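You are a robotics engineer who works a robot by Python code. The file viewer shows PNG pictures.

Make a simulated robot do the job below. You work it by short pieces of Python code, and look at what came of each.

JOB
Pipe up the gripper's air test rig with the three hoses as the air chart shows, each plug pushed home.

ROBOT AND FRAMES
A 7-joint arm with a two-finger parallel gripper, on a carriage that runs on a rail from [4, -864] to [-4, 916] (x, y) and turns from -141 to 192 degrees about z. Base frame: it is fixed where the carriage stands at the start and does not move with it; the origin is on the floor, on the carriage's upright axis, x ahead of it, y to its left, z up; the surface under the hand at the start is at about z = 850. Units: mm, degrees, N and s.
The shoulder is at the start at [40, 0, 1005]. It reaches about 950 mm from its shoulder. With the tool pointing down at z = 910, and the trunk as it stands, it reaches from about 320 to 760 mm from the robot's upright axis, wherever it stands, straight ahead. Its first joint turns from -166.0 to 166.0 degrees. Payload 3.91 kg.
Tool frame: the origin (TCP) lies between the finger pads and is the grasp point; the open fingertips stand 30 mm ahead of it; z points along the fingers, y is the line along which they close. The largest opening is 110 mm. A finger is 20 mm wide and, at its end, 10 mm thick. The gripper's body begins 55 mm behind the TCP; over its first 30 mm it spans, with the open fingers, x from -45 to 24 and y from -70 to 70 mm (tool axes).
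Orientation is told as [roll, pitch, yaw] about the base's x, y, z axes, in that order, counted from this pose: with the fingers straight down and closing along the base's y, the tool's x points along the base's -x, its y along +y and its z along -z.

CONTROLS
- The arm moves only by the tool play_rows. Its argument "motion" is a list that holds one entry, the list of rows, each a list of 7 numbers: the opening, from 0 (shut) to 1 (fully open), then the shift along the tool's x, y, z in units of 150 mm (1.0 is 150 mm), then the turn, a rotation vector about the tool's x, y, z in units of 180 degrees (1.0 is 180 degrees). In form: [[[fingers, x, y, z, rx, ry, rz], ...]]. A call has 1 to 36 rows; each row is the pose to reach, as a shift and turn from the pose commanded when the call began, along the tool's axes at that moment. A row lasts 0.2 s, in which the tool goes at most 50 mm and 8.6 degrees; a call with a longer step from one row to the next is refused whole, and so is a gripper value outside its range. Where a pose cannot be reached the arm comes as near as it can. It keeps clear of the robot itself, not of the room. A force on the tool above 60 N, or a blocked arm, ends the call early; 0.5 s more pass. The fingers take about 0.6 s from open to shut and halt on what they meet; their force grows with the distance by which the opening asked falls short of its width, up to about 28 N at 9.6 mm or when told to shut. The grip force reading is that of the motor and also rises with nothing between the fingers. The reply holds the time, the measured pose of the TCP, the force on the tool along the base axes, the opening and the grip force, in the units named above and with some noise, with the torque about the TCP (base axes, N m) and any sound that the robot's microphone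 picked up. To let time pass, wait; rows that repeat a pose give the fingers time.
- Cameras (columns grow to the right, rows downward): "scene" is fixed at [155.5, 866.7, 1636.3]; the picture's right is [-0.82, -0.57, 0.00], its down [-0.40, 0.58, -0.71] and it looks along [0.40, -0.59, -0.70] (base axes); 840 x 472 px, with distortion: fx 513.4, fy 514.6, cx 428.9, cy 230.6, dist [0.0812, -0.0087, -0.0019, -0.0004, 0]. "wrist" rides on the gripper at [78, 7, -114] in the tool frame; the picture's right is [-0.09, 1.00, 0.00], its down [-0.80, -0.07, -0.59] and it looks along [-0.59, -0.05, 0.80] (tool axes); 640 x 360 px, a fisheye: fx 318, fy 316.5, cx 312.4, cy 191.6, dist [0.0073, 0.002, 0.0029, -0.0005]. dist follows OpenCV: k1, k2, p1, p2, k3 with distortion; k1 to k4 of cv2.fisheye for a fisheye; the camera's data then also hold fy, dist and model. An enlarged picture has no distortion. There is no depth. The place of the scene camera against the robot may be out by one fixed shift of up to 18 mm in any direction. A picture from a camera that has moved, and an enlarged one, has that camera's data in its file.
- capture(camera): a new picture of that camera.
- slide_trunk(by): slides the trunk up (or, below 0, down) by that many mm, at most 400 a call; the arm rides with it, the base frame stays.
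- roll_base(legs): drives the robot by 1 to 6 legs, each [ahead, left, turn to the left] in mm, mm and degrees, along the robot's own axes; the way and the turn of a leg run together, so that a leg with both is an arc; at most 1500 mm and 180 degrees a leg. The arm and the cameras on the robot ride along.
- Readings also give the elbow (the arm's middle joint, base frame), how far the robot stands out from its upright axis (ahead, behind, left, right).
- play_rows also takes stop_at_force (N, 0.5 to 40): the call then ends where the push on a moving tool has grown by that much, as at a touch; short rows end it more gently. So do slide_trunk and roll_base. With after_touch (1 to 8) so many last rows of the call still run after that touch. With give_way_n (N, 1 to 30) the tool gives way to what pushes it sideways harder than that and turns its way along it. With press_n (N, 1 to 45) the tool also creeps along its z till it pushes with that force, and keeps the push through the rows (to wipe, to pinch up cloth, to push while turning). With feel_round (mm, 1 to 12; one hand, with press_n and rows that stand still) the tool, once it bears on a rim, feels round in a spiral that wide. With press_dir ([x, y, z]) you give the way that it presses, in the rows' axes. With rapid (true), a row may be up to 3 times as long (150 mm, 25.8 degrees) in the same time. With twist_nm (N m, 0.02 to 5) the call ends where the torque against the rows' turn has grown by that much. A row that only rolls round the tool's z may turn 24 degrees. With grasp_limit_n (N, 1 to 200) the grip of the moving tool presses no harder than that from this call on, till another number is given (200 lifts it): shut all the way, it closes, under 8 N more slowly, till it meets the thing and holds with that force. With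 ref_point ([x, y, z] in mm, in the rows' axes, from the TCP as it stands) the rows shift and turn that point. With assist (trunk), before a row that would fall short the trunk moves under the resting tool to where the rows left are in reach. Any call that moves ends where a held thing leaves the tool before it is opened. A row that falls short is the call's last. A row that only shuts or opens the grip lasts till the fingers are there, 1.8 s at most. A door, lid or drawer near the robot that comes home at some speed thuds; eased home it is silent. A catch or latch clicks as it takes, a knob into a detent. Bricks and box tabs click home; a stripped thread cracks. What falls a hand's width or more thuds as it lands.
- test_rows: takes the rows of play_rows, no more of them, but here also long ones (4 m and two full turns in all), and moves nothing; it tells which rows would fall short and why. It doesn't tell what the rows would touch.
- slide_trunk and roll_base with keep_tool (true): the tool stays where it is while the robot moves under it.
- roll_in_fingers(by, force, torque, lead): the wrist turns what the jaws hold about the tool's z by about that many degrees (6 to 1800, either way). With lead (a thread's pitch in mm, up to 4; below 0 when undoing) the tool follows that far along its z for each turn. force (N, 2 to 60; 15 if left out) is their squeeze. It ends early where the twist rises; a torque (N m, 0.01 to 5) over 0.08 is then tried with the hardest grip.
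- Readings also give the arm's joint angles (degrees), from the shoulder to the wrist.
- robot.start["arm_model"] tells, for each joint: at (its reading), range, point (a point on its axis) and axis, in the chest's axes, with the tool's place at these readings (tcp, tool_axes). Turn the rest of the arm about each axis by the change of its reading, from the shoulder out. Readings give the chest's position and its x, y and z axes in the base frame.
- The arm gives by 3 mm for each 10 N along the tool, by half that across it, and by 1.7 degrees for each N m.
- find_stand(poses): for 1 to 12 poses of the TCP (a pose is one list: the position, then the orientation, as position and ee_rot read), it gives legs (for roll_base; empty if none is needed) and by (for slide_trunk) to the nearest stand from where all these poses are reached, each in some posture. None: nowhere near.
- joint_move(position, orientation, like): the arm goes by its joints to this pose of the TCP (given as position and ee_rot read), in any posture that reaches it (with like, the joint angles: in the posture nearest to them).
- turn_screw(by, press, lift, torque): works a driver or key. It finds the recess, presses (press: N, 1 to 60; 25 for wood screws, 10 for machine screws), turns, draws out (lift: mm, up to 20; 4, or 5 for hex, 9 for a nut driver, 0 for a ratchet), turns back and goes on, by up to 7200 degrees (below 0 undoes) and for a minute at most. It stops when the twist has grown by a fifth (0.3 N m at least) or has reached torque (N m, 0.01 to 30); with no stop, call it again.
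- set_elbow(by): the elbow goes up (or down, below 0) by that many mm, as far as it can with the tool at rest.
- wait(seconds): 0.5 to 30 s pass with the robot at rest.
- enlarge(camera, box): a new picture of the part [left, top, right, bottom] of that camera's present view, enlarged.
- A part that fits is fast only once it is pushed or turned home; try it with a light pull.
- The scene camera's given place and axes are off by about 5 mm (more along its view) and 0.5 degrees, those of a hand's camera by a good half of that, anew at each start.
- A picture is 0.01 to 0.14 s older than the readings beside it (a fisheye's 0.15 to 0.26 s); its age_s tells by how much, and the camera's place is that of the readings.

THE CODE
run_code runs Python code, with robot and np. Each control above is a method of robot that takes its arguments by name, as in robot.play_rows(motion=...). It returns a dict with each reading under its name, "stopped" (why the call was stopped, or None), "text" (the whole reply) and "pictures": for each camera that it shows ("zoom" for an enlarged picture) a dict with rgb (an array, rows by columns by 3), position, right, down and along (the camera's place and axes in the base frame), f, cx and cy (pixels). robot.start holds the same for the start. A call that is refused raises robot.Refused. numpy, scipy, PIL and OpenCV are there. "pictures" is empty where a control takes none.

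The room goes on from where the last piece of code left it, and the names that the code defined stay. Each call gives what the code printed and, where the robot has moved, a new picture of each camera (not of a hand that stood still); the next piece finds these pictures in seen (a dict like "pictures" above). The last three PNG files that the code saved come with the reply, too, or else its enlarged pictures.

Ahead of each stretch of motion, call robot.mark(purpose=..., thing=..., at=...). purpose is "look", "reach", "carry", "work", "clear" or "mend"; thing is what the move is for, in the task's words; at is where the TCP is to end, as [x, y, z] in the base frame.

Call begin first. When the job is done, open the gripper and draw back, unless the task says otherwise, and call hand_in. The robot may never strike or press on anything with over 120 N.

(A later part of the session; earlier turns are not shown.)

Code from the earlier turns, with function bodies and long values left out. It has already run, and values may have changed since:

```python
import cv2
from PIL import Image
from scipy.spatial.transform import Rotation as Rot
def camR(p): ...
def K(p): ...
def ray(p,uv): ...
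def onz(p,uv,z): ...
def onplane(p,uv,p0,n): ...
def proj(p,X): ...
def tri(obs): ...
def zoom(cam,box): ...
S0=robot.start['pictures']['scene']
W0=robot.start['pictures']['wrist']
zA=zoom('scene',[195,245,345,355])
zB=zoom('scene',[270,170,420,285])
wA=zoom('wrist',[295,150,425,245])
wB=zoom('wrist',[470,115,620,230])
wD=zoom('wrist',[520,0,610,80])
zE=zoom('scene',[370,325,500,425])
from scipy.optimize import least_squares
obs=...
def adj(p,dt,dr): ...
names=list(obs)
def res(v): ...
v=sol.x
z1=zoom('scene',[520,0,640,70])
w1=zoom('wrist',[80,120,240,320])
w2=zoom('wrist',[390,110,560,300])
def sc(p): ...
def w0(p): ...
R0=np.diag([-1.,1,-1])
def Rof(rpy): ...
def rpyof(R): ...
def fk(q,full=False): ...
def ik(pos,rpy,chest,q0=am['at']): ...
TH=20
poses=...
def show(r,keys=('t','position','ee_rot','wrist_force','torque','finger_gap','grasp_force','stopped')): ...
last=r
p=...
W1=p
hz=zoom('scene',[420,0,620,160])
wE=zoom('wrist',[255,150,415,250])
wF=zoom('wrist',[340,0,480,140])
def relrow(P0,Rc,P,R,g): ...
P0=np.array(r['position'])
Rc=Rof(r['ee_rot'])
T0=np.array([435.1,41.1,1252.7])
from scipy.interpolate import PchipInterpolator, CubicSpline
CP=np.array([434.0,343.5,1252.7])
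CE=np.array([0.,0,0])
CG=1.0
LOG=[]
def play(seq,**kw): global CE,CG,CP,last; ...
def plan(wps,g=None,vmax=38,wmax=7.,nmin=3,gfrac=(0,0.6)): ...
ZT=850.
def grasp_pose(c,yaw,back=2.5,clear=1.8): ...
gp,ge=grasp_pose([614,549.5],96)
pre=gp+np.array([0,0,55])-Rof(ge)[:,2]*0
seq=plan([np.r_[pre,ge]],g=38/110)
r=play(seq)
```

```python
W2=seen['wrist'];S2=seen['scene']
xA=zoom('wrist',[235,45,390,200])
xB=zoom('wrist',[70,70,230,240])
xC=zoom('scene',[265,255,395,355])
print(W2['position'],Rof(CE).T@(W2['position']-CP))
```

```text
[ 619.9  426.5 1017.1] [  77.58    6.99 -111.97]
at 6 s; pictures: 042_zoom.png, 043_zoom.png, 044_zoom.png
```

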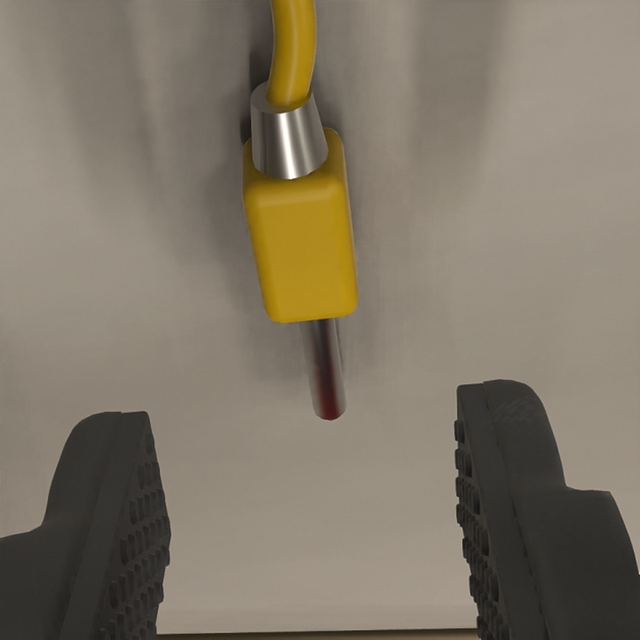

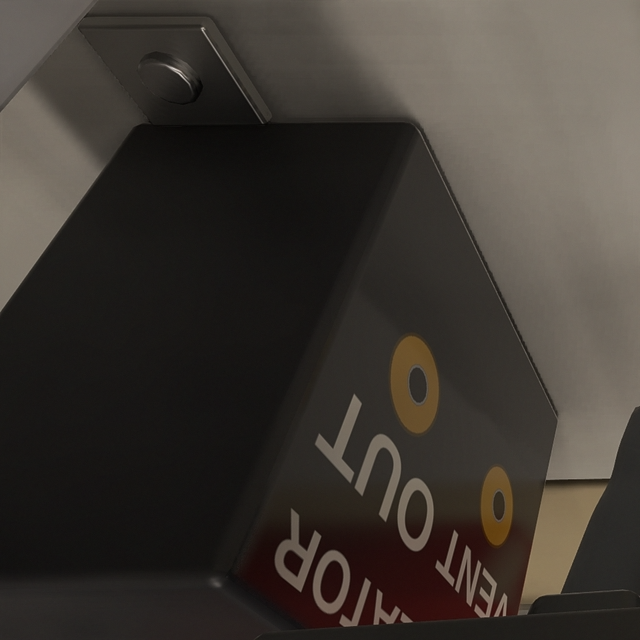

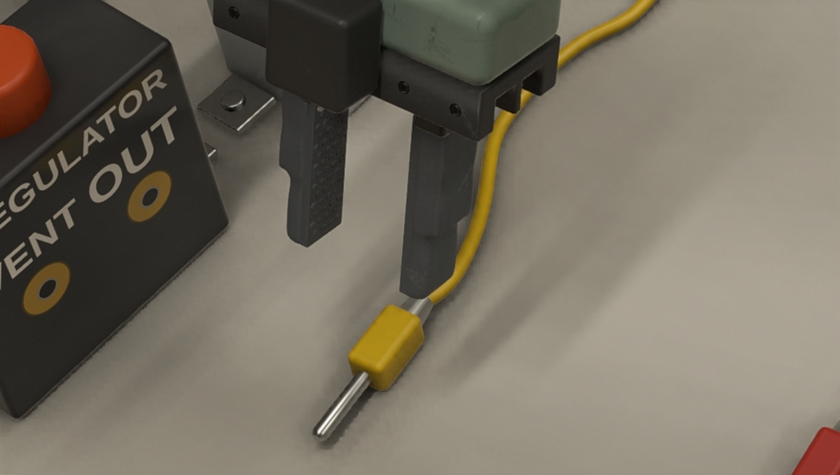

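```python
xD=zoom('wrist',[510,15,635,145])
```

```text
at 6 s; pictures: 045_zoom.png
```

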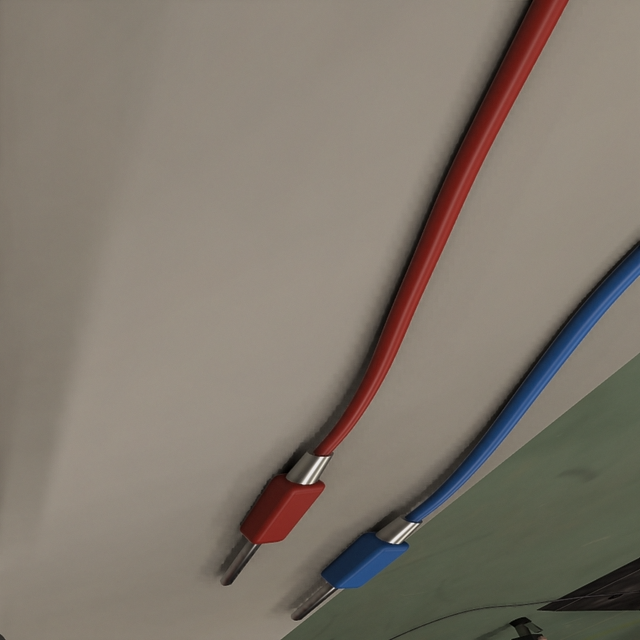

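```python
ST={}   # station: (wrist pic, tcp, R, sigma)
HN=np.array([78.3,6.8,-113.3])
def station(k,W,reading,cmd=None,sig=0.7):
    P=[np.array(reading['position'])];E=[np.array(reading['ee_rot'])]
    if cmd is not None: P.append(np.array(cmd[0]));E.append(np.array(cmd[1]))
    R=Rof(np.mean(E,0));P.append(W['position']-R@HN)
    ST[k]=(W,np.mean(P,0),R,sig)
station(0,W0,robot.start,(T0,[0,0,0]),1.0)
station(1,W1,dict(position=[434.0,343.2,1253.5],ee_rot=[-.1,-.1,0]),([434.,343.5,1252.7],[0,0,0]))
station(2,W2,last,(CP,CE))
HR0=Rot.from_matrix([ST[k][2].T@camR(ST[k][0]) for k in ST]).mean().as_matrix()
OB=[]
def ob(name,k,p,uv,sig=1.5):
    o,d=ray(p,uv);Rb=camR(S0) if k=='s' else camR(ST[k][0])
    OB.append((name,k,Rb.T@d,sig/p['f']))
for n,((a,ua),(b,ub)) in obs.items():
    s_=1 if n[0].isupper() else 2.5
    ob(n,'s',a,ua,s_);ob(n,0,b,ub,s_)
for n,uv in dict(B1=(449.5,229.5),A2=(514,171.5),B2=(575.5,116.5)).items(): ob(n,'s',zB,uv,1)
for n,uv in dict(P=(506,286.5),A1=(400,295),B1=(294.5,303),A2=(190,311),B2=(86,319)).items(): ob(n,1,wE,uv,1)
ob('v1',1,wE,(546,226),2.5);ob('v2',1,wE,(41,265),2.5);ob('vt1',1,wE,(597,364),2.5)
ob('yL',1,wF,(425,591),2.5);ob('rL',1,wF,(385,243),2.5);ob('bL',1,wF,(493,30),2.5)
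for n,o in dict(yLr=[(zA,(684,315)),(wB,(266,222))],rLr=[(zE,(362,88)),(wD,(141,448))],bLr=[(zE,(499,256)),(wD,(270,274))]).items():
    ob(n,'s',*o[0],2.5);ob(n,0,*o[1],2.5)
ob('rLr',1,wF,(228,277),2);ob('bLr',1,wF,(318,54),2)
ob('yL',2,xA,(330,412),4);ob('yLr',2,xA,(283,96),3);ob('OUT',2,xB,(416.5,384),1.5);ob('VENT',2,xB,(498,505.5),1.5)
ob('r2',2,xB,(419,122),4);ob('r1',2,xB,(558,414),3);ob('rt2',2,xB,(222,582),5)
ob('rL',2,xD,(226,583),3);ob('bL',2,xD,(295,616),3);ob('rLr',2,xD,(320,455),3);ob('bLr',2,xD,(411,519),3)
# finger corners: (point in tool frame, station, camera, dir)
FO=[]
def fo(X,k,cam,p,uv,sig):
    o,d=ray(p,uv);Rb=camR(S0) if cam=='s' else camR(ST[k][0]);FO.append((np.array(X,float),k,cam,Rb.T@d,sig/p['f']))
fo([10,-55,30],0,'w',w1,(499,108),3);fo([-10,-55,30],0,'w',w1,(526,185),4);fo([10,55,30],0,'w',w2,(83,104),3);fo([-10,55,30],0,'w',w2,(72,193),4)
fo([10,-19.7,30],2,'w',xA,(147,412),3);fo([10,19.7,30],2,'w',xA,(457,385),3)
fo([-10,-19.7,30],2,'s',xC,(307,247),3);fo([10,-19.7,30],2,'s',xC,(341,222),3)
fo([-10,-55,30],0,'s',z1,(441,198),4);fo([10,-55,30],0,'s',z1,(512,216),4)
fo([-10,-55,30],1,'s',hz,(355,320),3);fo([10,-55,30],1,'s',hz,(395,332),3)
def rv(d): return Rot.from_rotvec(np.radians(d)).as_matrix()
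PORTS=['VENT','OUT','P','A1','B1','A2','B2','OPEN','CLOSE']
PT={n:x for n,x in zip(names,v[15:].reshape(-1,3))}
def BA(verbose=True):
    global HP,HR,SP,SR,TS,PT,ZT
    nm=sorted(set(o[0] for o in OB));ks=list(ST);ix={n:i for i,n in enumerate(nm)}
    SR0=camR(S0)
    def unpack(x):
        HP=HN+x[:3];HR=rv(x[3:6])@HR0;SP=S0['position']+x[6:9];SR=rv(x[9:12])@SR0
        D=x[18:18+6*len(ks)].reshape(-1,6);TS={k:(ST[k][1]+d[:3],rv(d[3:])@ST[k][2]) for k,d in zip(ks,D)}
        return HP,HR,SP,SR,TS,D,x[18+6*len(ks):].reshape(-1,3)
    def f(x):
        HP,HR,SP,SR,TS,D,X=unpack(x);C={k:(p+R@HP,R@HR) for k,(p,R) in TS.items()};C['s']=(SP,SR)
        zt,zp,zh,fy,fx,fz=x[12:18];r=[]
        for n,k,d,s in OB:
            c=C[k][1].T@(X[ix[n]]-C[k][0]);r.append((c/np.linalg.norm(c)-d)/s)
        for Xt,k,cam,d,s in FO:
            Xt=Xt+[np.sign(Xt[0])*fx,np.sign(Xt[1])*fy,fz];cc=C['s'] if cam=='s' else C[k]
            c=cc[1].T@(TS[k][0]+TS[k][1]@Xt-cc[0]);r.append((c/np.linalg.norm(c)-d)/s)
        e=[]
        for n in nm:
            if n in('g1','g2','r1','r2','v1','v2'): e.append((X[ix[n],2]-zt)/.7)
            elif n in PORTS: e.append((X[ix[n],2]-zh)/.15)
            elif n[0] in 'yrb' and n[1] in 'RL': e.append((X[ix[n],2]-zp)/.8)
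        r+= [np.array(e),x[:3]/2.5,x[3:6]/.35,x[6:9]/11,x[9:12]/.5,np.array([fy/2,fx/.5,fz/.5])]
        for k,d in zip(ks,D): r+=[d[:3]/ST[k][3],d[3:]/.1]
        return np.concatenate(r)
    x0=np.r_[np.zeros(12),850,858,900,0,0,0,np.zeros(6*len(ks)),np.array([PT.get(n,[550,400,860]) for n in nm]).ravel()]
    s=least_squares(f,x0,loss='soft_l1',f_scale=2)
    HP,HR,SP,SR,TS,D,X=unpack(s.x);PT.update(dict(zip(nm,X)))
    if verbose:
        sd=np.sqrt(np.diag(np.linalg.pinv(s.jac.T@s.jac)))
        print('cost',s.cost,'hand',HP,s.x[3:6],'+-',sd[:6],'scene',s.x[6:12],'z',s.x[12:18],'+-',sd[12:15]);print(D)
        for n in nm: 
            if n in PORTS or n[1] in 'RL': print(n,PT[n])
BA()
```

```text
cost 10.957028062542427 hand [  79.75    8.04 -112.05] [-0.14  0.07  0.03] +- [0.66 0.46 0.91 0.12 0.15 0.15] scene [ -0.06   9.44 -14.48   0.26  -0.4    0.07] z [849.61 857.78 899.1    0.83  -0.21  -0.07] +- [1.39 1.16 1.1 ]
[[-0.09 -0.1   0.38  0.02  0.01  0.02]
 [ 0.06  0.   -0.27 -0.01 -0.01  0.02]
 [-0.02  0.01  0.14  0.01  0.   -0.03]]
A1 [708.5  404.15 899.1 ]
A2 [709.12 304.02 899.1 ]
B1 [708.76 354.12 899.1 ]
B2 [709.42 253.71 899.1 ]
CLOSE [710.41  51.42 899.11]
OPEN [709.89 115.69 899.12]
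OUT [707.35 569.28 899.09]
P [708.25 454.25 899.09]
VENT [707.11 619.63 899.12]
bL [371.03 573.38 857.85]
bLr [372.69 507.06 857.99]
bR [389.23  66.53 857.67]
rL [441.86 544.96 857.76]
rLr [449.21 478.91 857.96]
rR [506.03  41.74 857.71]
yL [607.41 593.63 857.72]
yLr [616.23 527.05 857.8 ]
yR [677.22  90.81 857.56]
at 6 s; pictures: none, as the robot has not moved
```

```python
def mkcam(p,Rb,pos,Rnew):
    q=dict(p);R=Rnew@Rb.T@camR(p);q['position']=pos;q['right'],q['down'],q['along']=R.T;return q
def wc(p,W,pose): return mkcam(p,camR(W),pose[0]+pose[1]@HP,pose[1]@HR)
def sc(p): return mkcam(p,camR(S0),SP,SR)
def ax(yaw,pit=0): return Rot.from_euler('zy',[0,-pit],degrees=True).as_matrix() if False else rv([0,0,yaw])@rv([0,-pit,0])
from scipy.spatial import ConvexHull
sph=np.array([[np.cos(a)*np.cos(b),np.sin(a)*np.cos(b),np.sin(b)] for a in np.linspace(0,2*np.pi,12,endpoint=False) for b in np.linspace(-np.pi/2,np.pi/2,7)])
circ=np.array([[0,np.cos(a),np.sin(a)] for a in np.linspace(0,2*np.pi,24,endpoint=False)])
def plugparts(L=28,Wd=16,H=16,rr=2.5,pl=30,pr=3):
    body=np.vstack([np.array([sx*(L/2-rr),sy*(Wd/2-rr),sz*(H/2-rr)])+rr*sph for sx in(-1,1) for sy in(-1,1) for sz in(-1,1)])
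    pin=np.vstack([circ*pr+[L/2,0,0],circ*pr+[L/2+pl-2,0,0],circ*1.7+[L/2+pl,0,0]])
    cone=np.vstack([circ*6+[-L/2,0,0],circ*4.3+[-L/2-10,0,0]])
    return body,pin,cone
def projN(p,X):
    c=(X-p['position'])@camR(p);return np.c_[p['cx']+p['f']*c[:,0]/c[:,2],p['cy']+p['f']*c[:,1]/c[:,2]]
def overlay(p,plugs,fn,pts=(),gain=1.3,**kw):
    im=np.clip(p['rgb']*gain,0,255).astype(np.uint8).copy()
    for c,R in plugs:
        for part in plugparts(**kw):
            u=projN(p,part@R.T+c);h=u[ConvexHull(u).vertices]
            cv2.polylines(im,[np.round(h*16).astype(np.int32)],True,(0,255,0),1,cv2.LINE_AA,4)
    for X in pts:
        u=proj(p,X);cv2.drawMarker(im,(int(round(u[0])),int(round(u[1]))),(255,0,255),cv2.MARKER_CROSS,10,1)
    Image.fromarray(im).save(fn)
c=np.array([613.1,550.8,857.8])
overlay(wc(xA,W2,TS[2]),[(c,ax(97.5))],'o1.png');overlay(sc(xC),[(c,ax(97.5))],'o2.png')
```

```text
at 6 s; pictures: o1.png, o2.png
```

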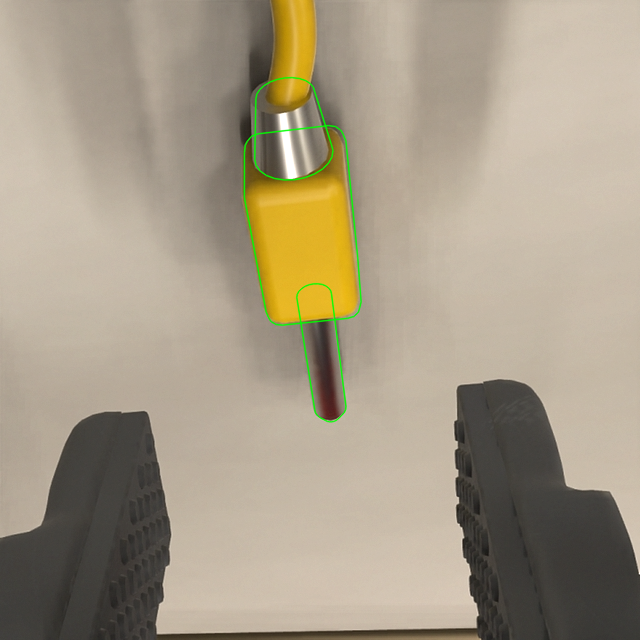

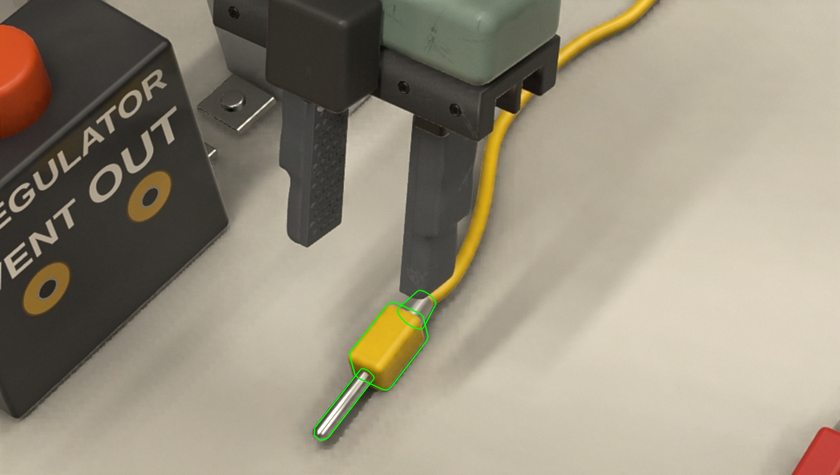

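```python
print(TS[2][0]-CP)
ZT=849.8
gp,ge=grasp_pose([613.3,550.8],97.5,back=2.5,clear=1.8)
gp=gp-(TS[2][0]-CP)*0.7
seq=plan([np.r_[gp,ge]],g=32/110,vmax=22)+[(gp,ge,0.0)]
r=play(seq)
W3=r['pictures']['wrist'] if 'wrist' in r['pictures'] else robot.capture(camera='wrist')['pictures']['wrist']
gA=zoom('wrist',[255,90,385,220])
```

```text
[-0.16  0.07 -0.4 ]
cmd [614.95 539.1  883.49] [  0.  -20.   97.5]
{'t': 8.0, 'position': [615.2, 540.1, 882.8], 'ee_rot': [0.2, -19.9, 97.3], 'wrist_force': [-0.1, -0.1, -0.7], 'torque': [0.02, -0.04, 0.02], 'finger_gap': 14.9, 'grasp_force': 28.3, 'stopped': None}
at 8 s; pictures: scene, wrist, 048_zoom.png
```

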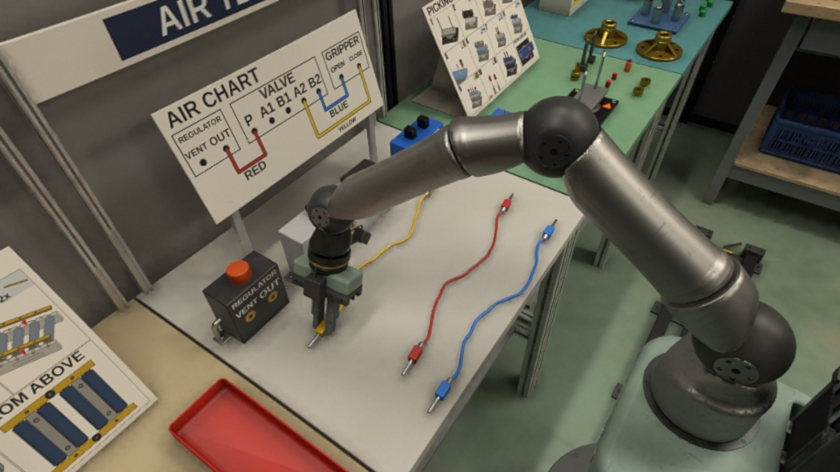

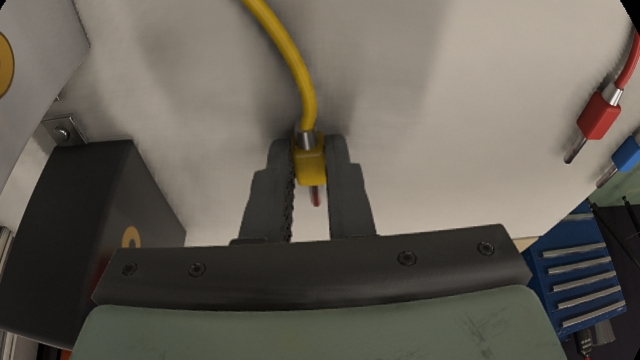

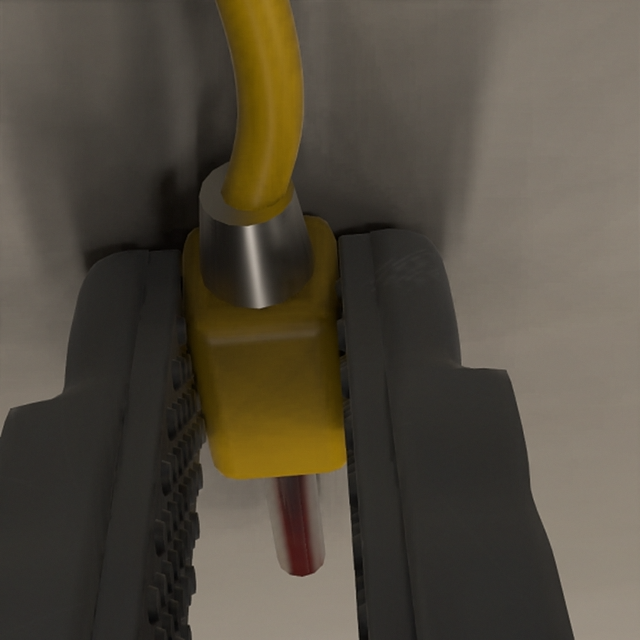

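```python
station(3,W3,last,(CP,CE))
pose=(ST[3][1],ST[3][2]);print(pose[0])
gB=zoom('scene',[275,275,375,360])
ct=pose[1].T@(np.array([613.3,550.8,857.8])-pose[0]);print(ct);ct[1]=0
Rt=Rof([0,-TH,0]).T   # plug axes in tool
overlay(wc(gA,W3,pose),[(pose[0]+pose[1]@ct,pose[1]@Rt)],'o1.png',gain=1.8);overlay(sc(gB),[(pose[0]+pose[1]@ct,pose[1]@Rt)],'o2.png')
```

```text
[614.38 539.86 883.  ]
[-1.73 -0.39 27.43]
at 8 s; pictures: o1.png, o2.png
```

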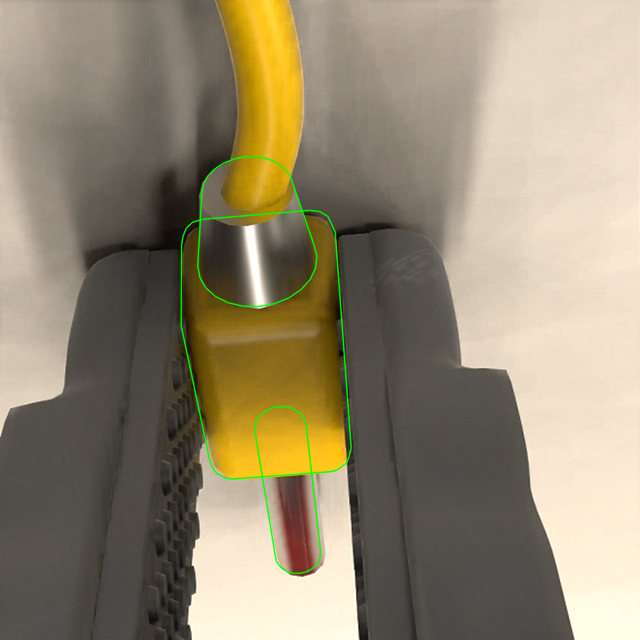

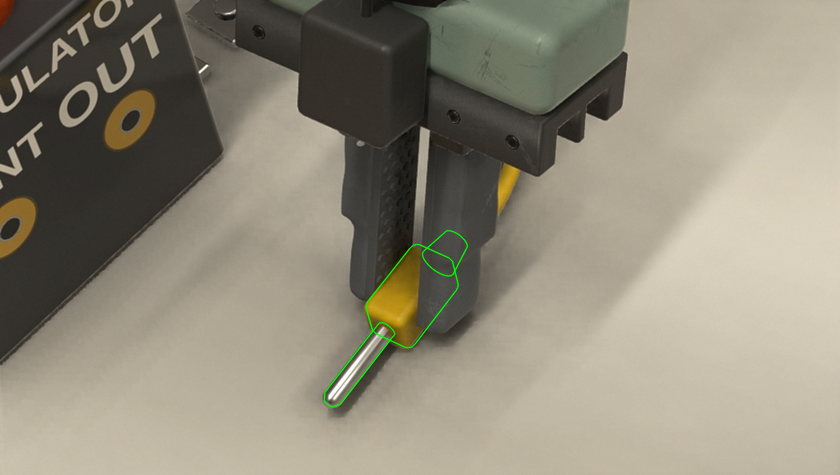

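```python
CT=np.array([-1.8,0,27.4])
def tcp_for_tip(tip,e=(0,-TH,0),ct=None,Rp=None):
    ct=CT if ct is None else ct;Rp=Rt if Rp is None else Rp
    return np.array(tip)-Rof(e)@(ct+Rp[:,0]*44)
robot.mark(purpose='carry',thing='yellow hose plug to valve A2',at=list(tcp_for_tip(PT['A2']-[12,0,0])))
seq=plan([[606,538,925,0,-TH,95],[470,490,1030,0,-TH,40]])
r=play(seq)
```

```text
cmd [ 470.  490. 1030.] [  0. -20.  40.]
{'t': 10.9, 'position': [470.0, 490.5, 1030.0], 'ee_rot': [0.0, -19.9, 40.0], 'wrist_force': [0.6, -0.9, -1.4], 'torque': [0.01, -0.03, 0.0], 'finger_gap': 14.9, 'grasp_force': 27.6, 'stopped': None}
at 11 s; pictures: scene, wrist
```

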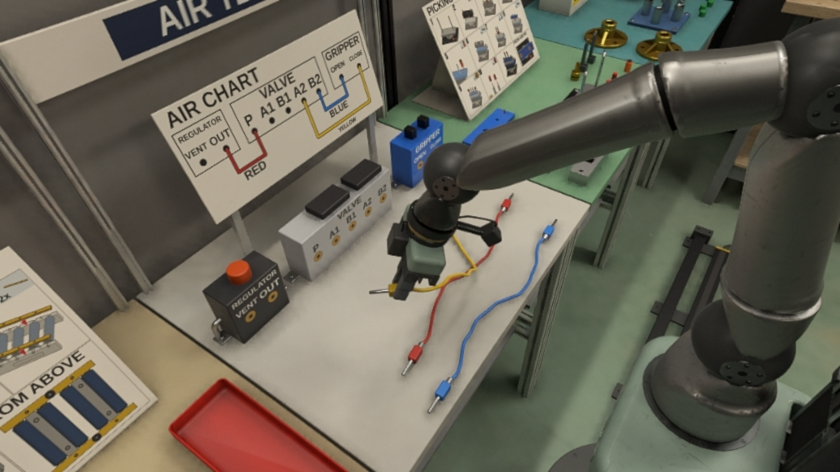

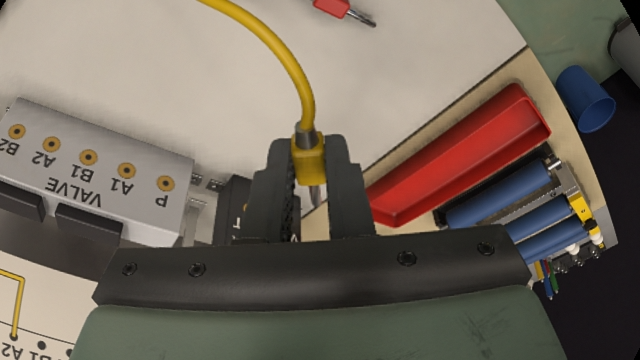

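```python
W4=seen['wrist'];station(4,W4,last,(CP,CE))
yA=zoom('scene',[360,165,520,315])
yB=zoom('wrist',[0,90,190,250])
yC=zoom('wrist',[255,90,385,220])
for u in [(430,200),(440,205),(445,215),(435,220),(455,235)]: print(u,onz(sc(S0),u,858))
```

```text
(430, 200) [650.07 164.1  858.  ]
(440, 205) [622.19 165.48 858.  ]
(445, 215) [595.18 186.4  858.  ]
(435, 220) [604.41 211.62 858.  ]
(455, 235) [544.31 225.82 858.  ]
at 11 s; pictures: 053_zoom.png, 054_zoom.png, 055_zoom.png
```

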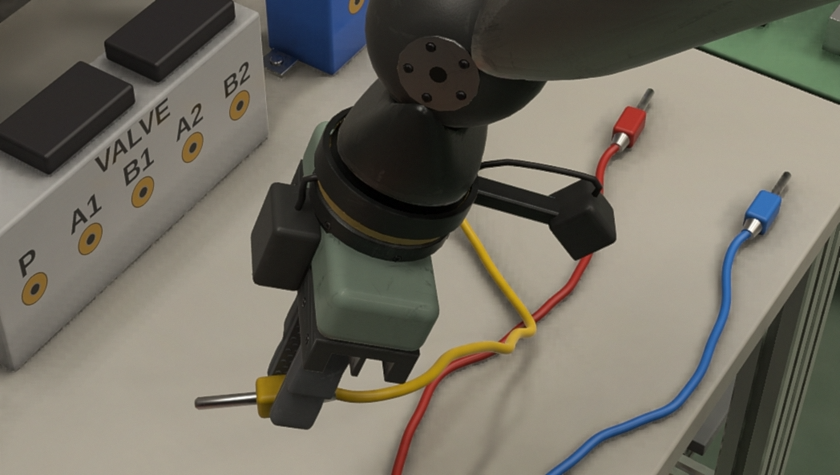

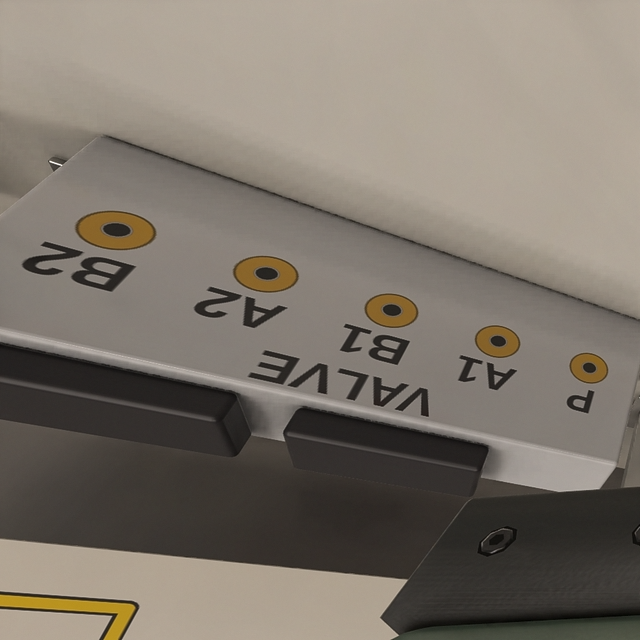

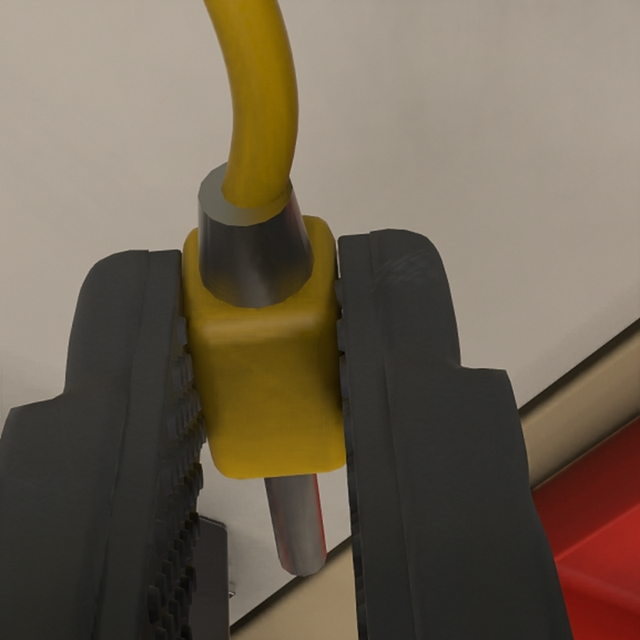

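```python
def hole(p,uv,rad=22):
    """centroid of the dark hole inside a brass ring near uv"""
    im=p['rgb'].astype(float);x,y=int(round(uv[0])),int(round(uv[1]));x0,y0=max(0,x-rad),max(0,y-rad)
    sub=im[y0:y+rad+1,x0:x+rad+1];s=cv2.GaussianBlur(sub[...,0]-sub[...,2],(0,0),.8)
    th=(np.percentile(s,92)+s[y-y0,x-x0])/2
    n,lab=cv2.connectedComponents((s<th).astype(np.uint8),connectivity=4);m=lab==lab[y-y0,x-x0]
    yy,xx=np.nonzero(m);return np.array([xx.mean()+x0,yy.mean()+y0]),int(m.sum())
for n,uv in dict(B2=(116,230),A2=(266,274),B1=(392,310),A1=(498,341),P=(589,368)).items():
    u,a=hole(yB,uv);print(n,u,a,proj(wc(yB,W4,ST[4][1:3]),PT[n]));ob(n,4,yB,u,1.)
BA()
pose=TS[4];tip=pose[0]+pose[1]@(CT+44*Rt[:,0]);print(proj(sc(yA),tip))
```

```text
B2 [116.3  229.39] 390 [120.38 232.87]
A2 [266.2  273.16] 289 [269.72 276.21]
B1 [391.51 309.63] 226 [394.13 312.25]
A1 [497.59 340.67] 177 [499.7  342.92]
P [588.94 367.49] 140 [590.58 369.33]
cost 11.90160827444833 hand [  79.56    7.96 -111.69] [-0.14  0.06 -0.03] +- [0.62 0.43 0.85 0.11 0.14 0.14] scene [ -0.24   8.82 -14.78   0.26  -0.39   0.1 ] z [849.49 857.59 898.93   0.74  -0.24  -0.03] +- [1.31 1.08 1.01]
[[-0.1  -0.2   0.27  0.03  0.02  0.  ]
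 [-0.04 -0.15 -0.32 -0.03  0.01 -0.01]
 [-0.15 -0.22  0.    0.    0.01 -0.03]
 [-0.    0.    0.   -0.    0.   -0.  ]
 [ 0.24  0.45  0.23  0.01 -0.03  0.05]]
A1 [708.21 403.99 898.92]
A2 [708.89 303.91 898.92]
B1 [708.5  353.99 898.92]
B2 [709.22 253.65 898.92]
CLOSE [710.3   51.49 898.94]
OPEN [709.75 115.72 898.95]
OUT [707.   569.12 898.92]
P [707.95 454.08 898.91]
VENT [706.73 619.43 898.95]
bL [370.85 572.99 857.64]
bLr [372.55 506.69 857.78]
bR [389.29  66.36 857.48]
rL [441.68 544.63 857.55]
rLr [449.07 478.6  857.75]
rR [506.05  41.66 857.52]
yL [607.18 593.39 857.53]
yLr [616.09 526.95 857.63]
yR [677.14  90.83 857.38]
[195.98 401.75]
at 11 s; pictures: none, as the robot has not moved
```

```python
EI=np.array([0,-TH,0.3]);AX=np.array([np.cos(np.radians(.3)),np.sin(np.radians(.3)),0])
pre=tcp_for_tip(PT['A2']-12*AX,EI);print(pre)
seq=plan([[530,345,955,0,-TH,8],np.r_[pre,EI]])
r=play(seq)
W5=robot.capture(camera='wrist')['pictures']['wrist'];station(5,W5,last,(CP,CE))
aA=zoom('wrist',[270,160,370,250]);aB=zoom('wrist',[190,130,520,260]);aC=zoom('scene',[340,180,430,250])
```

```text
[641.83 303.56 924.05]
cmd [641.83 303.56 924.05] [  0.  -20.    0.3]
{'t': 13.5, 'position': [642.4, 304.5, 924.3], 'ee_rot': [-0.1, -20.0, 0.6], 'wrist_force': [0.2, 1.3, -0.8], 'torque': [-0.01, 0.01, -0.01], 'finger_gap': 14.9, 'grasp_force': 28.6, 'stopped': None}
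at 13 s; pictures: scene, wrist, 058_zoom.png, 059_zoom.png, 060_zoom.png
```

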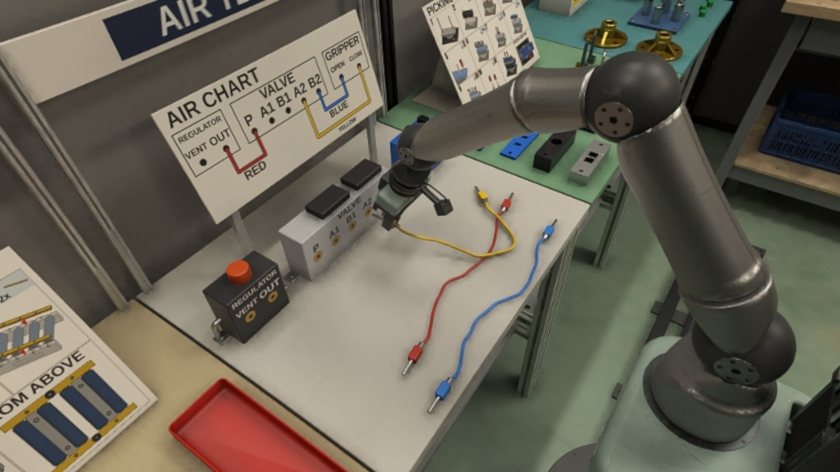

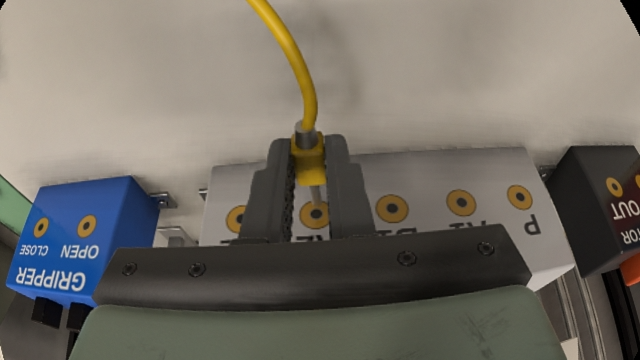

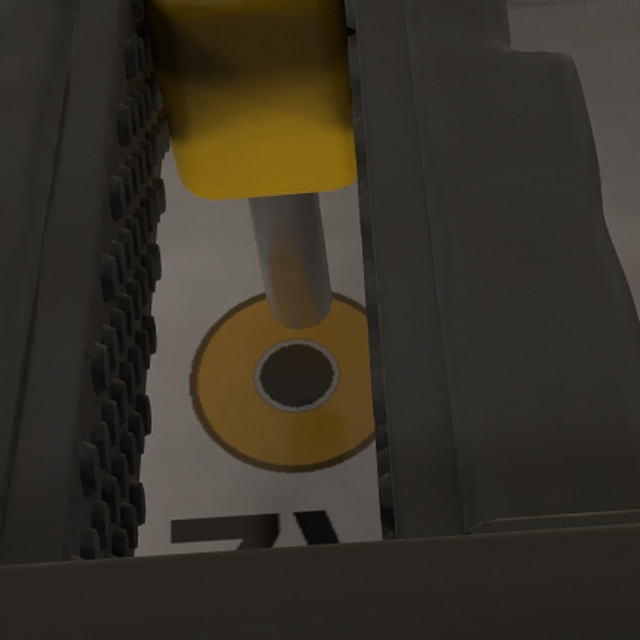

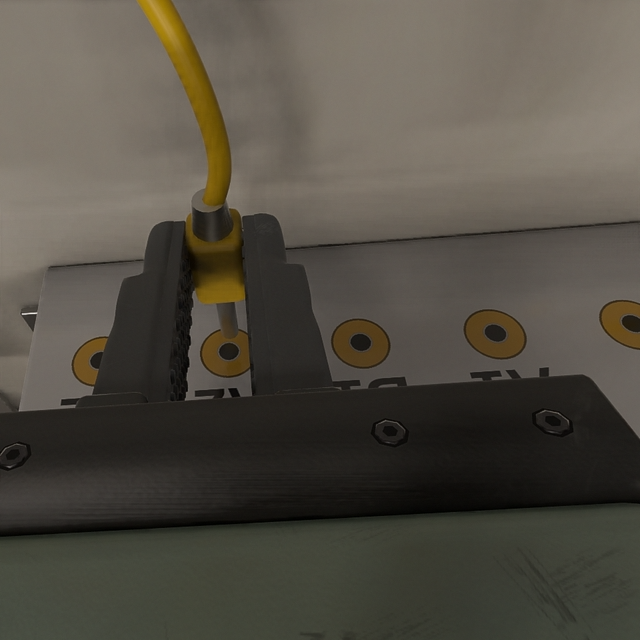

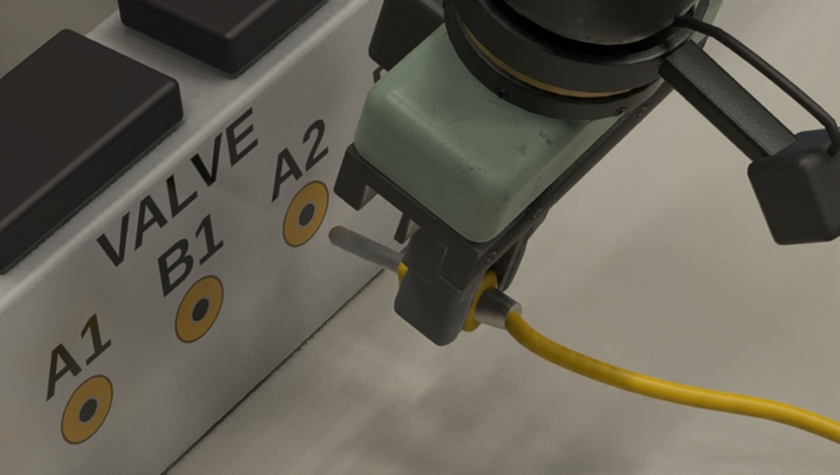

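```python
aD=zoom('wrist',[10,170,150,290]);aE=zoom('wrist',[540,130,640,240]);aF=zoom('wrist',[430,150,560,250])
for n,z_ in dict(A2=aA,B1=aB,A1=aF,P=aF,OPEN=aD,CLOSE=aD,OUT=aE).items():
    g=proj(wc(z_,W5,ST[5][1:3]),PT[n]);u,a=hole(z_,g,rad=80 if n=='A2' else (22 if n=='B1' else 40));print(n,g,u,a);ob(n,5,z_,u,z_['f']/800)
BA()
pose=TS[5];tip=pose[0]+pose[1]@(CT+44*Rt[:,0]);print('tip',tip,'hole-tip',PT['A2']-tip)
overlay(wc(aA,W5,pose),[(pose[0]+pose[1]@CT,pose[1]@Rt)],'o1.png',gain=1.8,pts=[PT['A2'],tip+12*AX]);overlay(sc(aC),[(pose[0]+pose[1]@CT,pose[1]@Rt)],'o2.png',pts=[PT['A2'],tip+12*AX])
```

```text
A2 [293.91 377.59] [296.33 375.6 ] 4977
B1 [359.59 342.74] [360.25 342.06] 366
A1 [124.12 324.4 ] [126.39 323.11] 1485
P [394.52 306.06] [396.92 304.58] 1586
OPEN [424.71 279.53] [422.74 279.46] 563
CLOSE [222.83 293.53] [219.26 293.48] 540
OUT [412.06 330.97] [411.26 329.78] 1006
cost 12.28643274670915 hand [  79.4     7.81 -111.59] [-0.19  0.1  -0.02] +- [0.48 0.37 0.76 0.08 0.12 0.12] scene [  0.45   9.18 -14.55   0.27  -0.35   0.06] z [849.43 857.57 898.88   0.7   -0.25  -0.01] +- [1.18 1.02 0.85]
[[-0.2  -0.19  0.16  0.02  0.03 -0.01]
 [-0.04 -0.16 -0.36 -0.03  0.01 -0.01]
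 [-0.16 -0.15  0.04  0.01  0.01 -0.03]
 [ 0.   -0.   -0.    0.    0.    0.  ]
 [ 0.22  0.44  0.3   0.01 -0.04  0.05]
 [ 0.08 -0.05 -0.01  0.02 -0.    0.02]]
A1 [707.9  404.19 898.88]
A2 [708.52 304.15 898.88]
B1 [708.17 354.15 898.87]
B2 [708.83 253.91 898.87]
CLOSE [709.75  51.66 898.89]
OPEN [709.29 115.87 898.9 ]
OUT [706.92 569.17 898.86]
P [707.67 454.24 898.87]
VENT [706.63 619.5  898.89]
bL [370.77 573.26 857.64]
bLr [372.43 506.95 857.78]
bR [388.93  66.6  857.47]
rL [441.57 544.86 857.55]
rLr [448.93 478.83 857.75]
rR [505.63  41.9  857.51]
yL [607.1  593.54 857.5 ]
yLr [616.03 527.11 857.59]
yR [676.64  91.03 857.36]
tip [696.57 304.62 898.51] hole-tip [11.95 -0.47  0.36]
at 13 s; pictures: o1.png, o2.png
```

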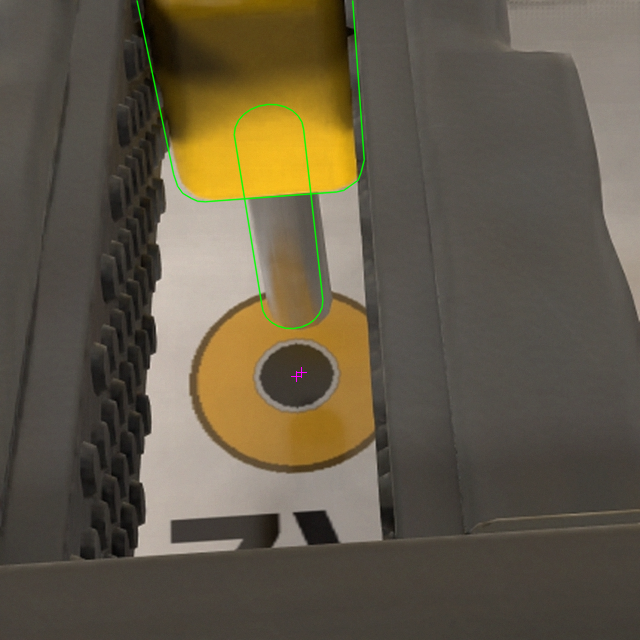

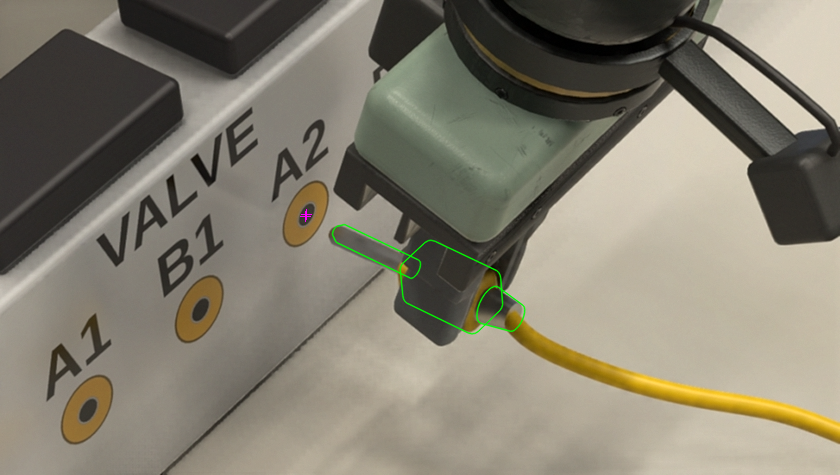

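```python
print(tri([(wc(aA,W5,pose),(299,320)),(sc(aC),(333,233))]))
base=CP+np.array([0,-1.1,0.6]);home=base+42*AX
robot.mark(purpose='work',thing='yellow hose plug into valve A2',at=list(home))
ds=[3,7,10,12,14,16,19,23,27,31,34,37,39,41,42.5]
r=play([(base+d*AX,EI,0.) for d in ds],stop_at_force=6);print(r['text'])
aA=zoom('wrist',[255,90,385,220]);aC=zoom('scene',[330,170,420,240])
```

```text
(array([697.  , 305.39, 898.68]), [0.5, 0.5])
STOP stopped in row 12: the force on the tool changed by as much as was asked; the commanded pose now lies on the row's line, as far along as the tool got
cmd [672.7 303.3 924.6] [  0.  -20.    0.3]
{'t': 16.3, 'position': [672.7, 303.3, 924.6], 'ee_rot': [0.0, -19.8, 0.3], 'wrist_force': [1.7, 0.2, -0.3], 'torque': [0.0, -0.03, -0.01], 'finger_gap': 14.9, 'grasp_force': 28.2, 'stopped': "stopped in row 12: the force on the tool changed by as much as was asked; the commanded pose now lies on the row's line, as far along as the tool got"}
t: 16.3
position: [672.7, 303.3, 924.6]
ee_rot: [0.0, -19.8, 0.3]
wrist_force: [1.7, 0.2, -0.3]
torque: [0.0, -0.03, -0.01]
finger_gap: 14.9
grasp_force: 28.2
joint angles: [-4.7, 34.8, -6.7, 90.8, 7.0, 34.8, -5.5]
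elbow: [286.4, 318.3, 1295.1]
joints allow a turn about the tool's z of: [210.0, -210.0]
trunk travel left (down, up): [-450.0, 140.0]
robot x, y, heading: [-1.2, 301.6, 0.1]
stands out: [695.0, 209.0, 823.0, 1378.0]
chest position: [-0.3, 302.9, 1004.2]
chest axes: [[1.0, 0.0, -0.0001], [0.0, 1.0, 0.0], [0.0001, 0.0, 1.0]]
stopped in row 12: the force on the tool changed by as much as was asked; the commanded pose now lies on the row's line, as far along as the tool got
at 16 s; pictures: scene, wrist, 066_zoom.png, 067_zoom.png
```

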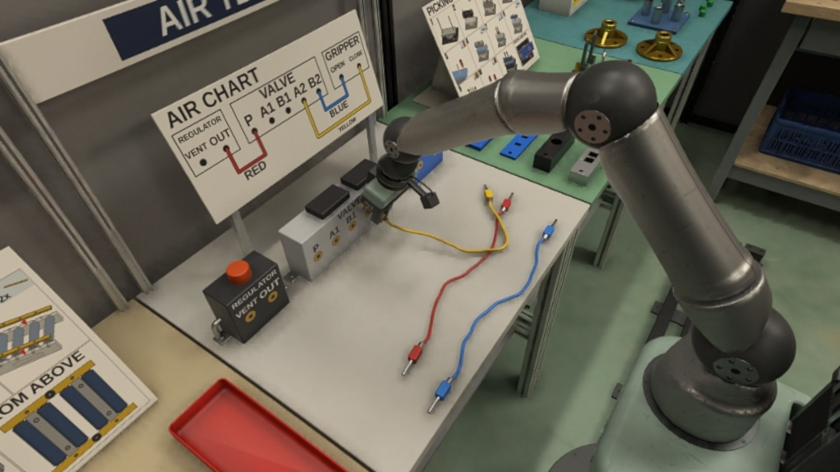

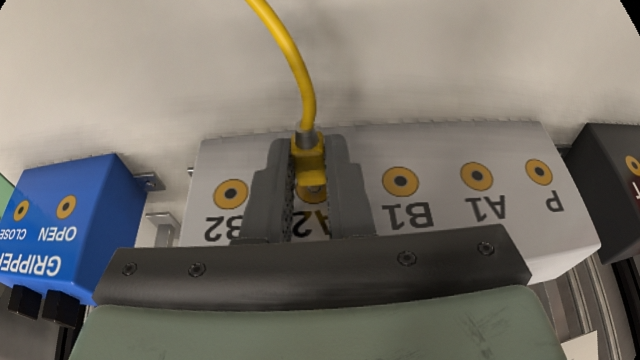

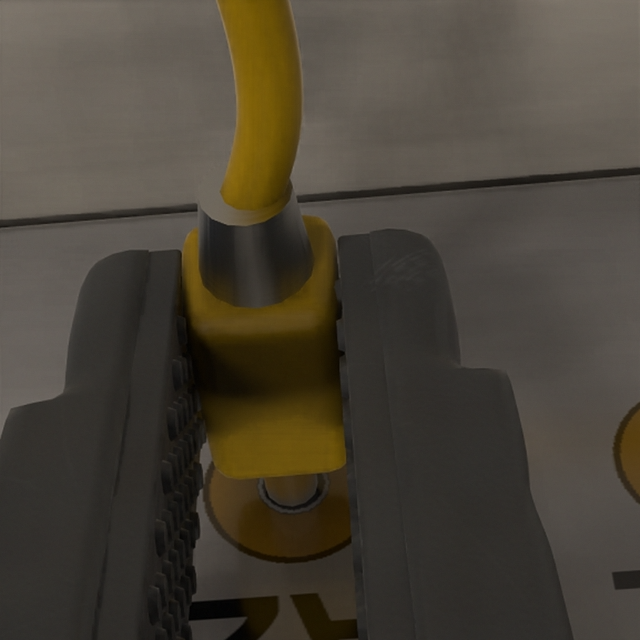

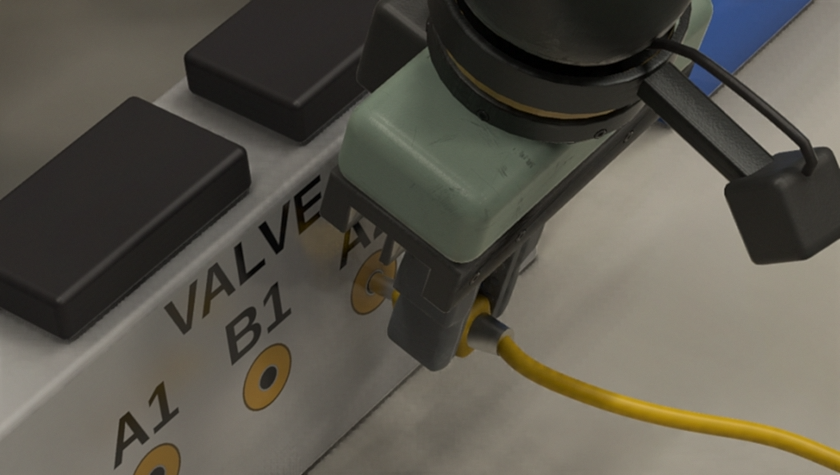

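```python
d0=(CP-base)@AX;CP=base+d0*AX;print(d0)
ds=[33.5,36,38.5,41,43,44.5,45.5,45.5,45.5]
r=play([(base+d*AX,EI,0.) for d in ds],stop_at_force=28);print(r['text'])
aA=zoom('wrist',[255,90,385,220]);aC=zoom('scene',[330,170,420,240])
```

```text
30.875150095964614
cmd [687.33 302.7  924.65] [  0.  -20.    0.3]
{'t': 18.2, 'position': [682.3, 303.4, 925.3], 'ee_rot': [0.0, -19.6, 0.5], 'wrist_force': [-10.3, 0.5, 3.0], 'torque': [-0.01, 0.1, 0.0], 'finger_gap': 14.9, 'grasp_force': 27.7, 'stopped': None}
t: 18.2
position: [682.3, 303.4, 925.3]
ee_rot: [0.0, -19.6, 0.5]
wrist_force: [-10.3, 0.5, 3.0]
mean force: [-10.92, 1.04, 2.63]
torque: [-0.01, 0.1, 0.0]
finger_gap: 14.9
grasp_force: 27.7
joint angles: [-4.5, 36.4, -6.6, 88.0, 7.0, 36.3, -5.5]
elbow: [291.9, 323.4, 1291.9]
joints allow a turn about the tool's z of: [210.0, -210.0]
trunk travel left (down, up): [-450.0, 140.0]
robot x, y, heading: [-1.2, 301.6, 0.1]
stands out: [705.0, 209.0, 823.0, 1378.0]
chest position: [-2.0, 301.8, 1005.7]
chest axes: [[1.0, 0.0, 0.0009], [0.0, 1.0, -0.0001], [-0.0009, 0.0001, 1.0]]
at 18 s; pictures: scene, wrist, 070_zoom.png, 071_zoom.png
```

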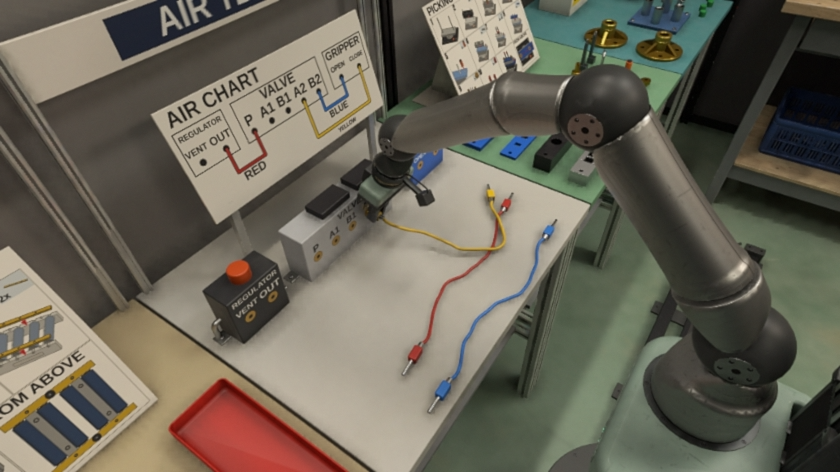

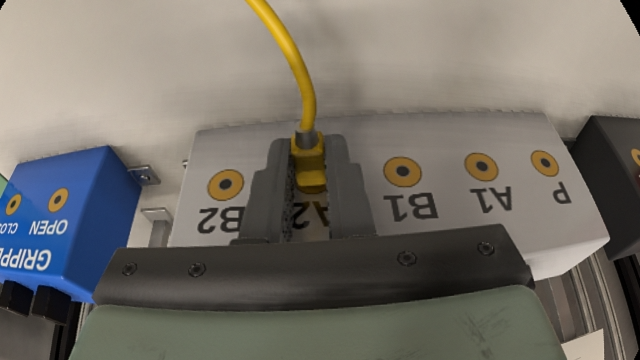

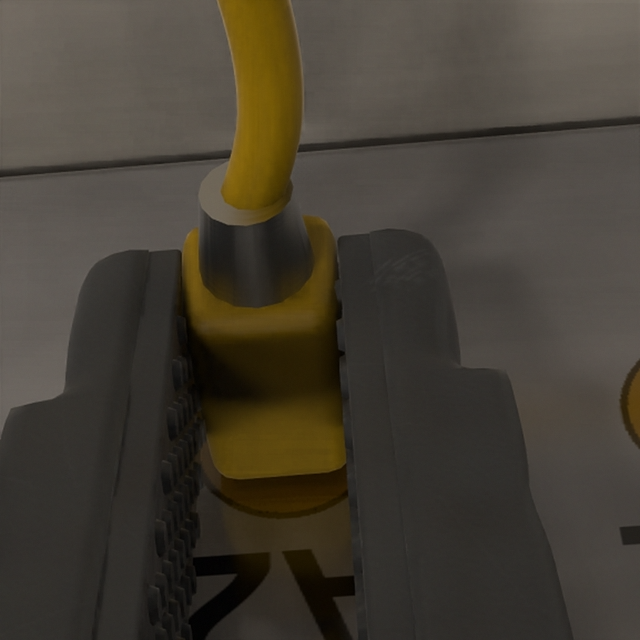

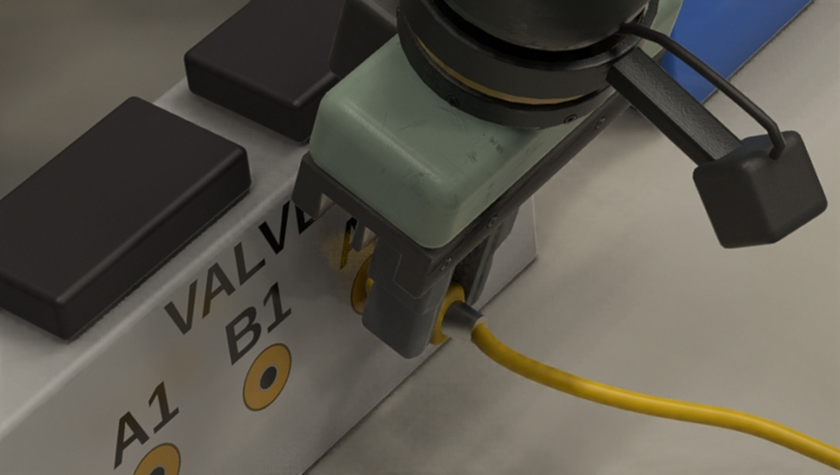

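```python
def locate(skip=(),verbose=True):
    """tool pose from the ports seen in the wrist camera (robot at rest)"""
    W=robot.capture(camera='wrist')['pictures']['wrist']
    R=camR(W)@HR0.T;P=W['position']-R@HN
    O=[]
    for n in PORTS:
        if n in skip: continue
        u=proj(wc(W,W,(P,R)),PT[n])
        if not(25<u[0]<615 and 25<u[1]<225) or 236<u[0]<385: continue
        z_=zoom('wrist',[max(0,u[0]-50),max(0,u[1]-50),min(640,u[0]+50),u[1]+50])
        q=wc(z_,W,(P,R));g=proj(q,PT[n]);px=z_['f']/np.linalg.norm(PT[n]-q['position'])
        try: h,a=hole(z_,g,rad=int(8*px))
        except Exception as ex: continue
        d=(PT[n]-q['position']);ex=np.pi*(4.2*px)**2*abs(d[0])/np.linalg.norm(d)
        if .7<a/ex<1.35: O.append((n,z_,h))
    def f(x):
        ps=(P+x[:3],rv(x[3:])@R)
        return np.concatenate([(proj(wc(z_,W,ps),PT[n])-h)/z_['f']*800 for n,z_,h in O]+[x[:3]/1.,x[3:]/.1])
    s=least_squares(f,np.zeros(6));ps=(P+s.x[:3],rv(s.x[3:])@R)
    if verbose: print('located',[o[0] for o in O],ps[0],rpyof(ps[1]),'cost %.2f'%s.cost)
    return W,ps
W,ps=locate();front=ps[0]+ps[1]@(CT+14*Rt[:,0]);print('gap',PT['A2']-front)
overlay(wc(aA,W,ps),[(ps[0]+ps[1]@CT,ps[1]@Rt)],'o1.png',gain=2.5,pts=[PT['A2']+[0,0,11]])
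```

```text
located ['B1', 'B2'] [680.82 303.38 924.57] [  0.04 -19.79   0.39] cost 1.98
gap [ 2.73  0.58 -0.47]
at 18 s; pictures: o1.png
```

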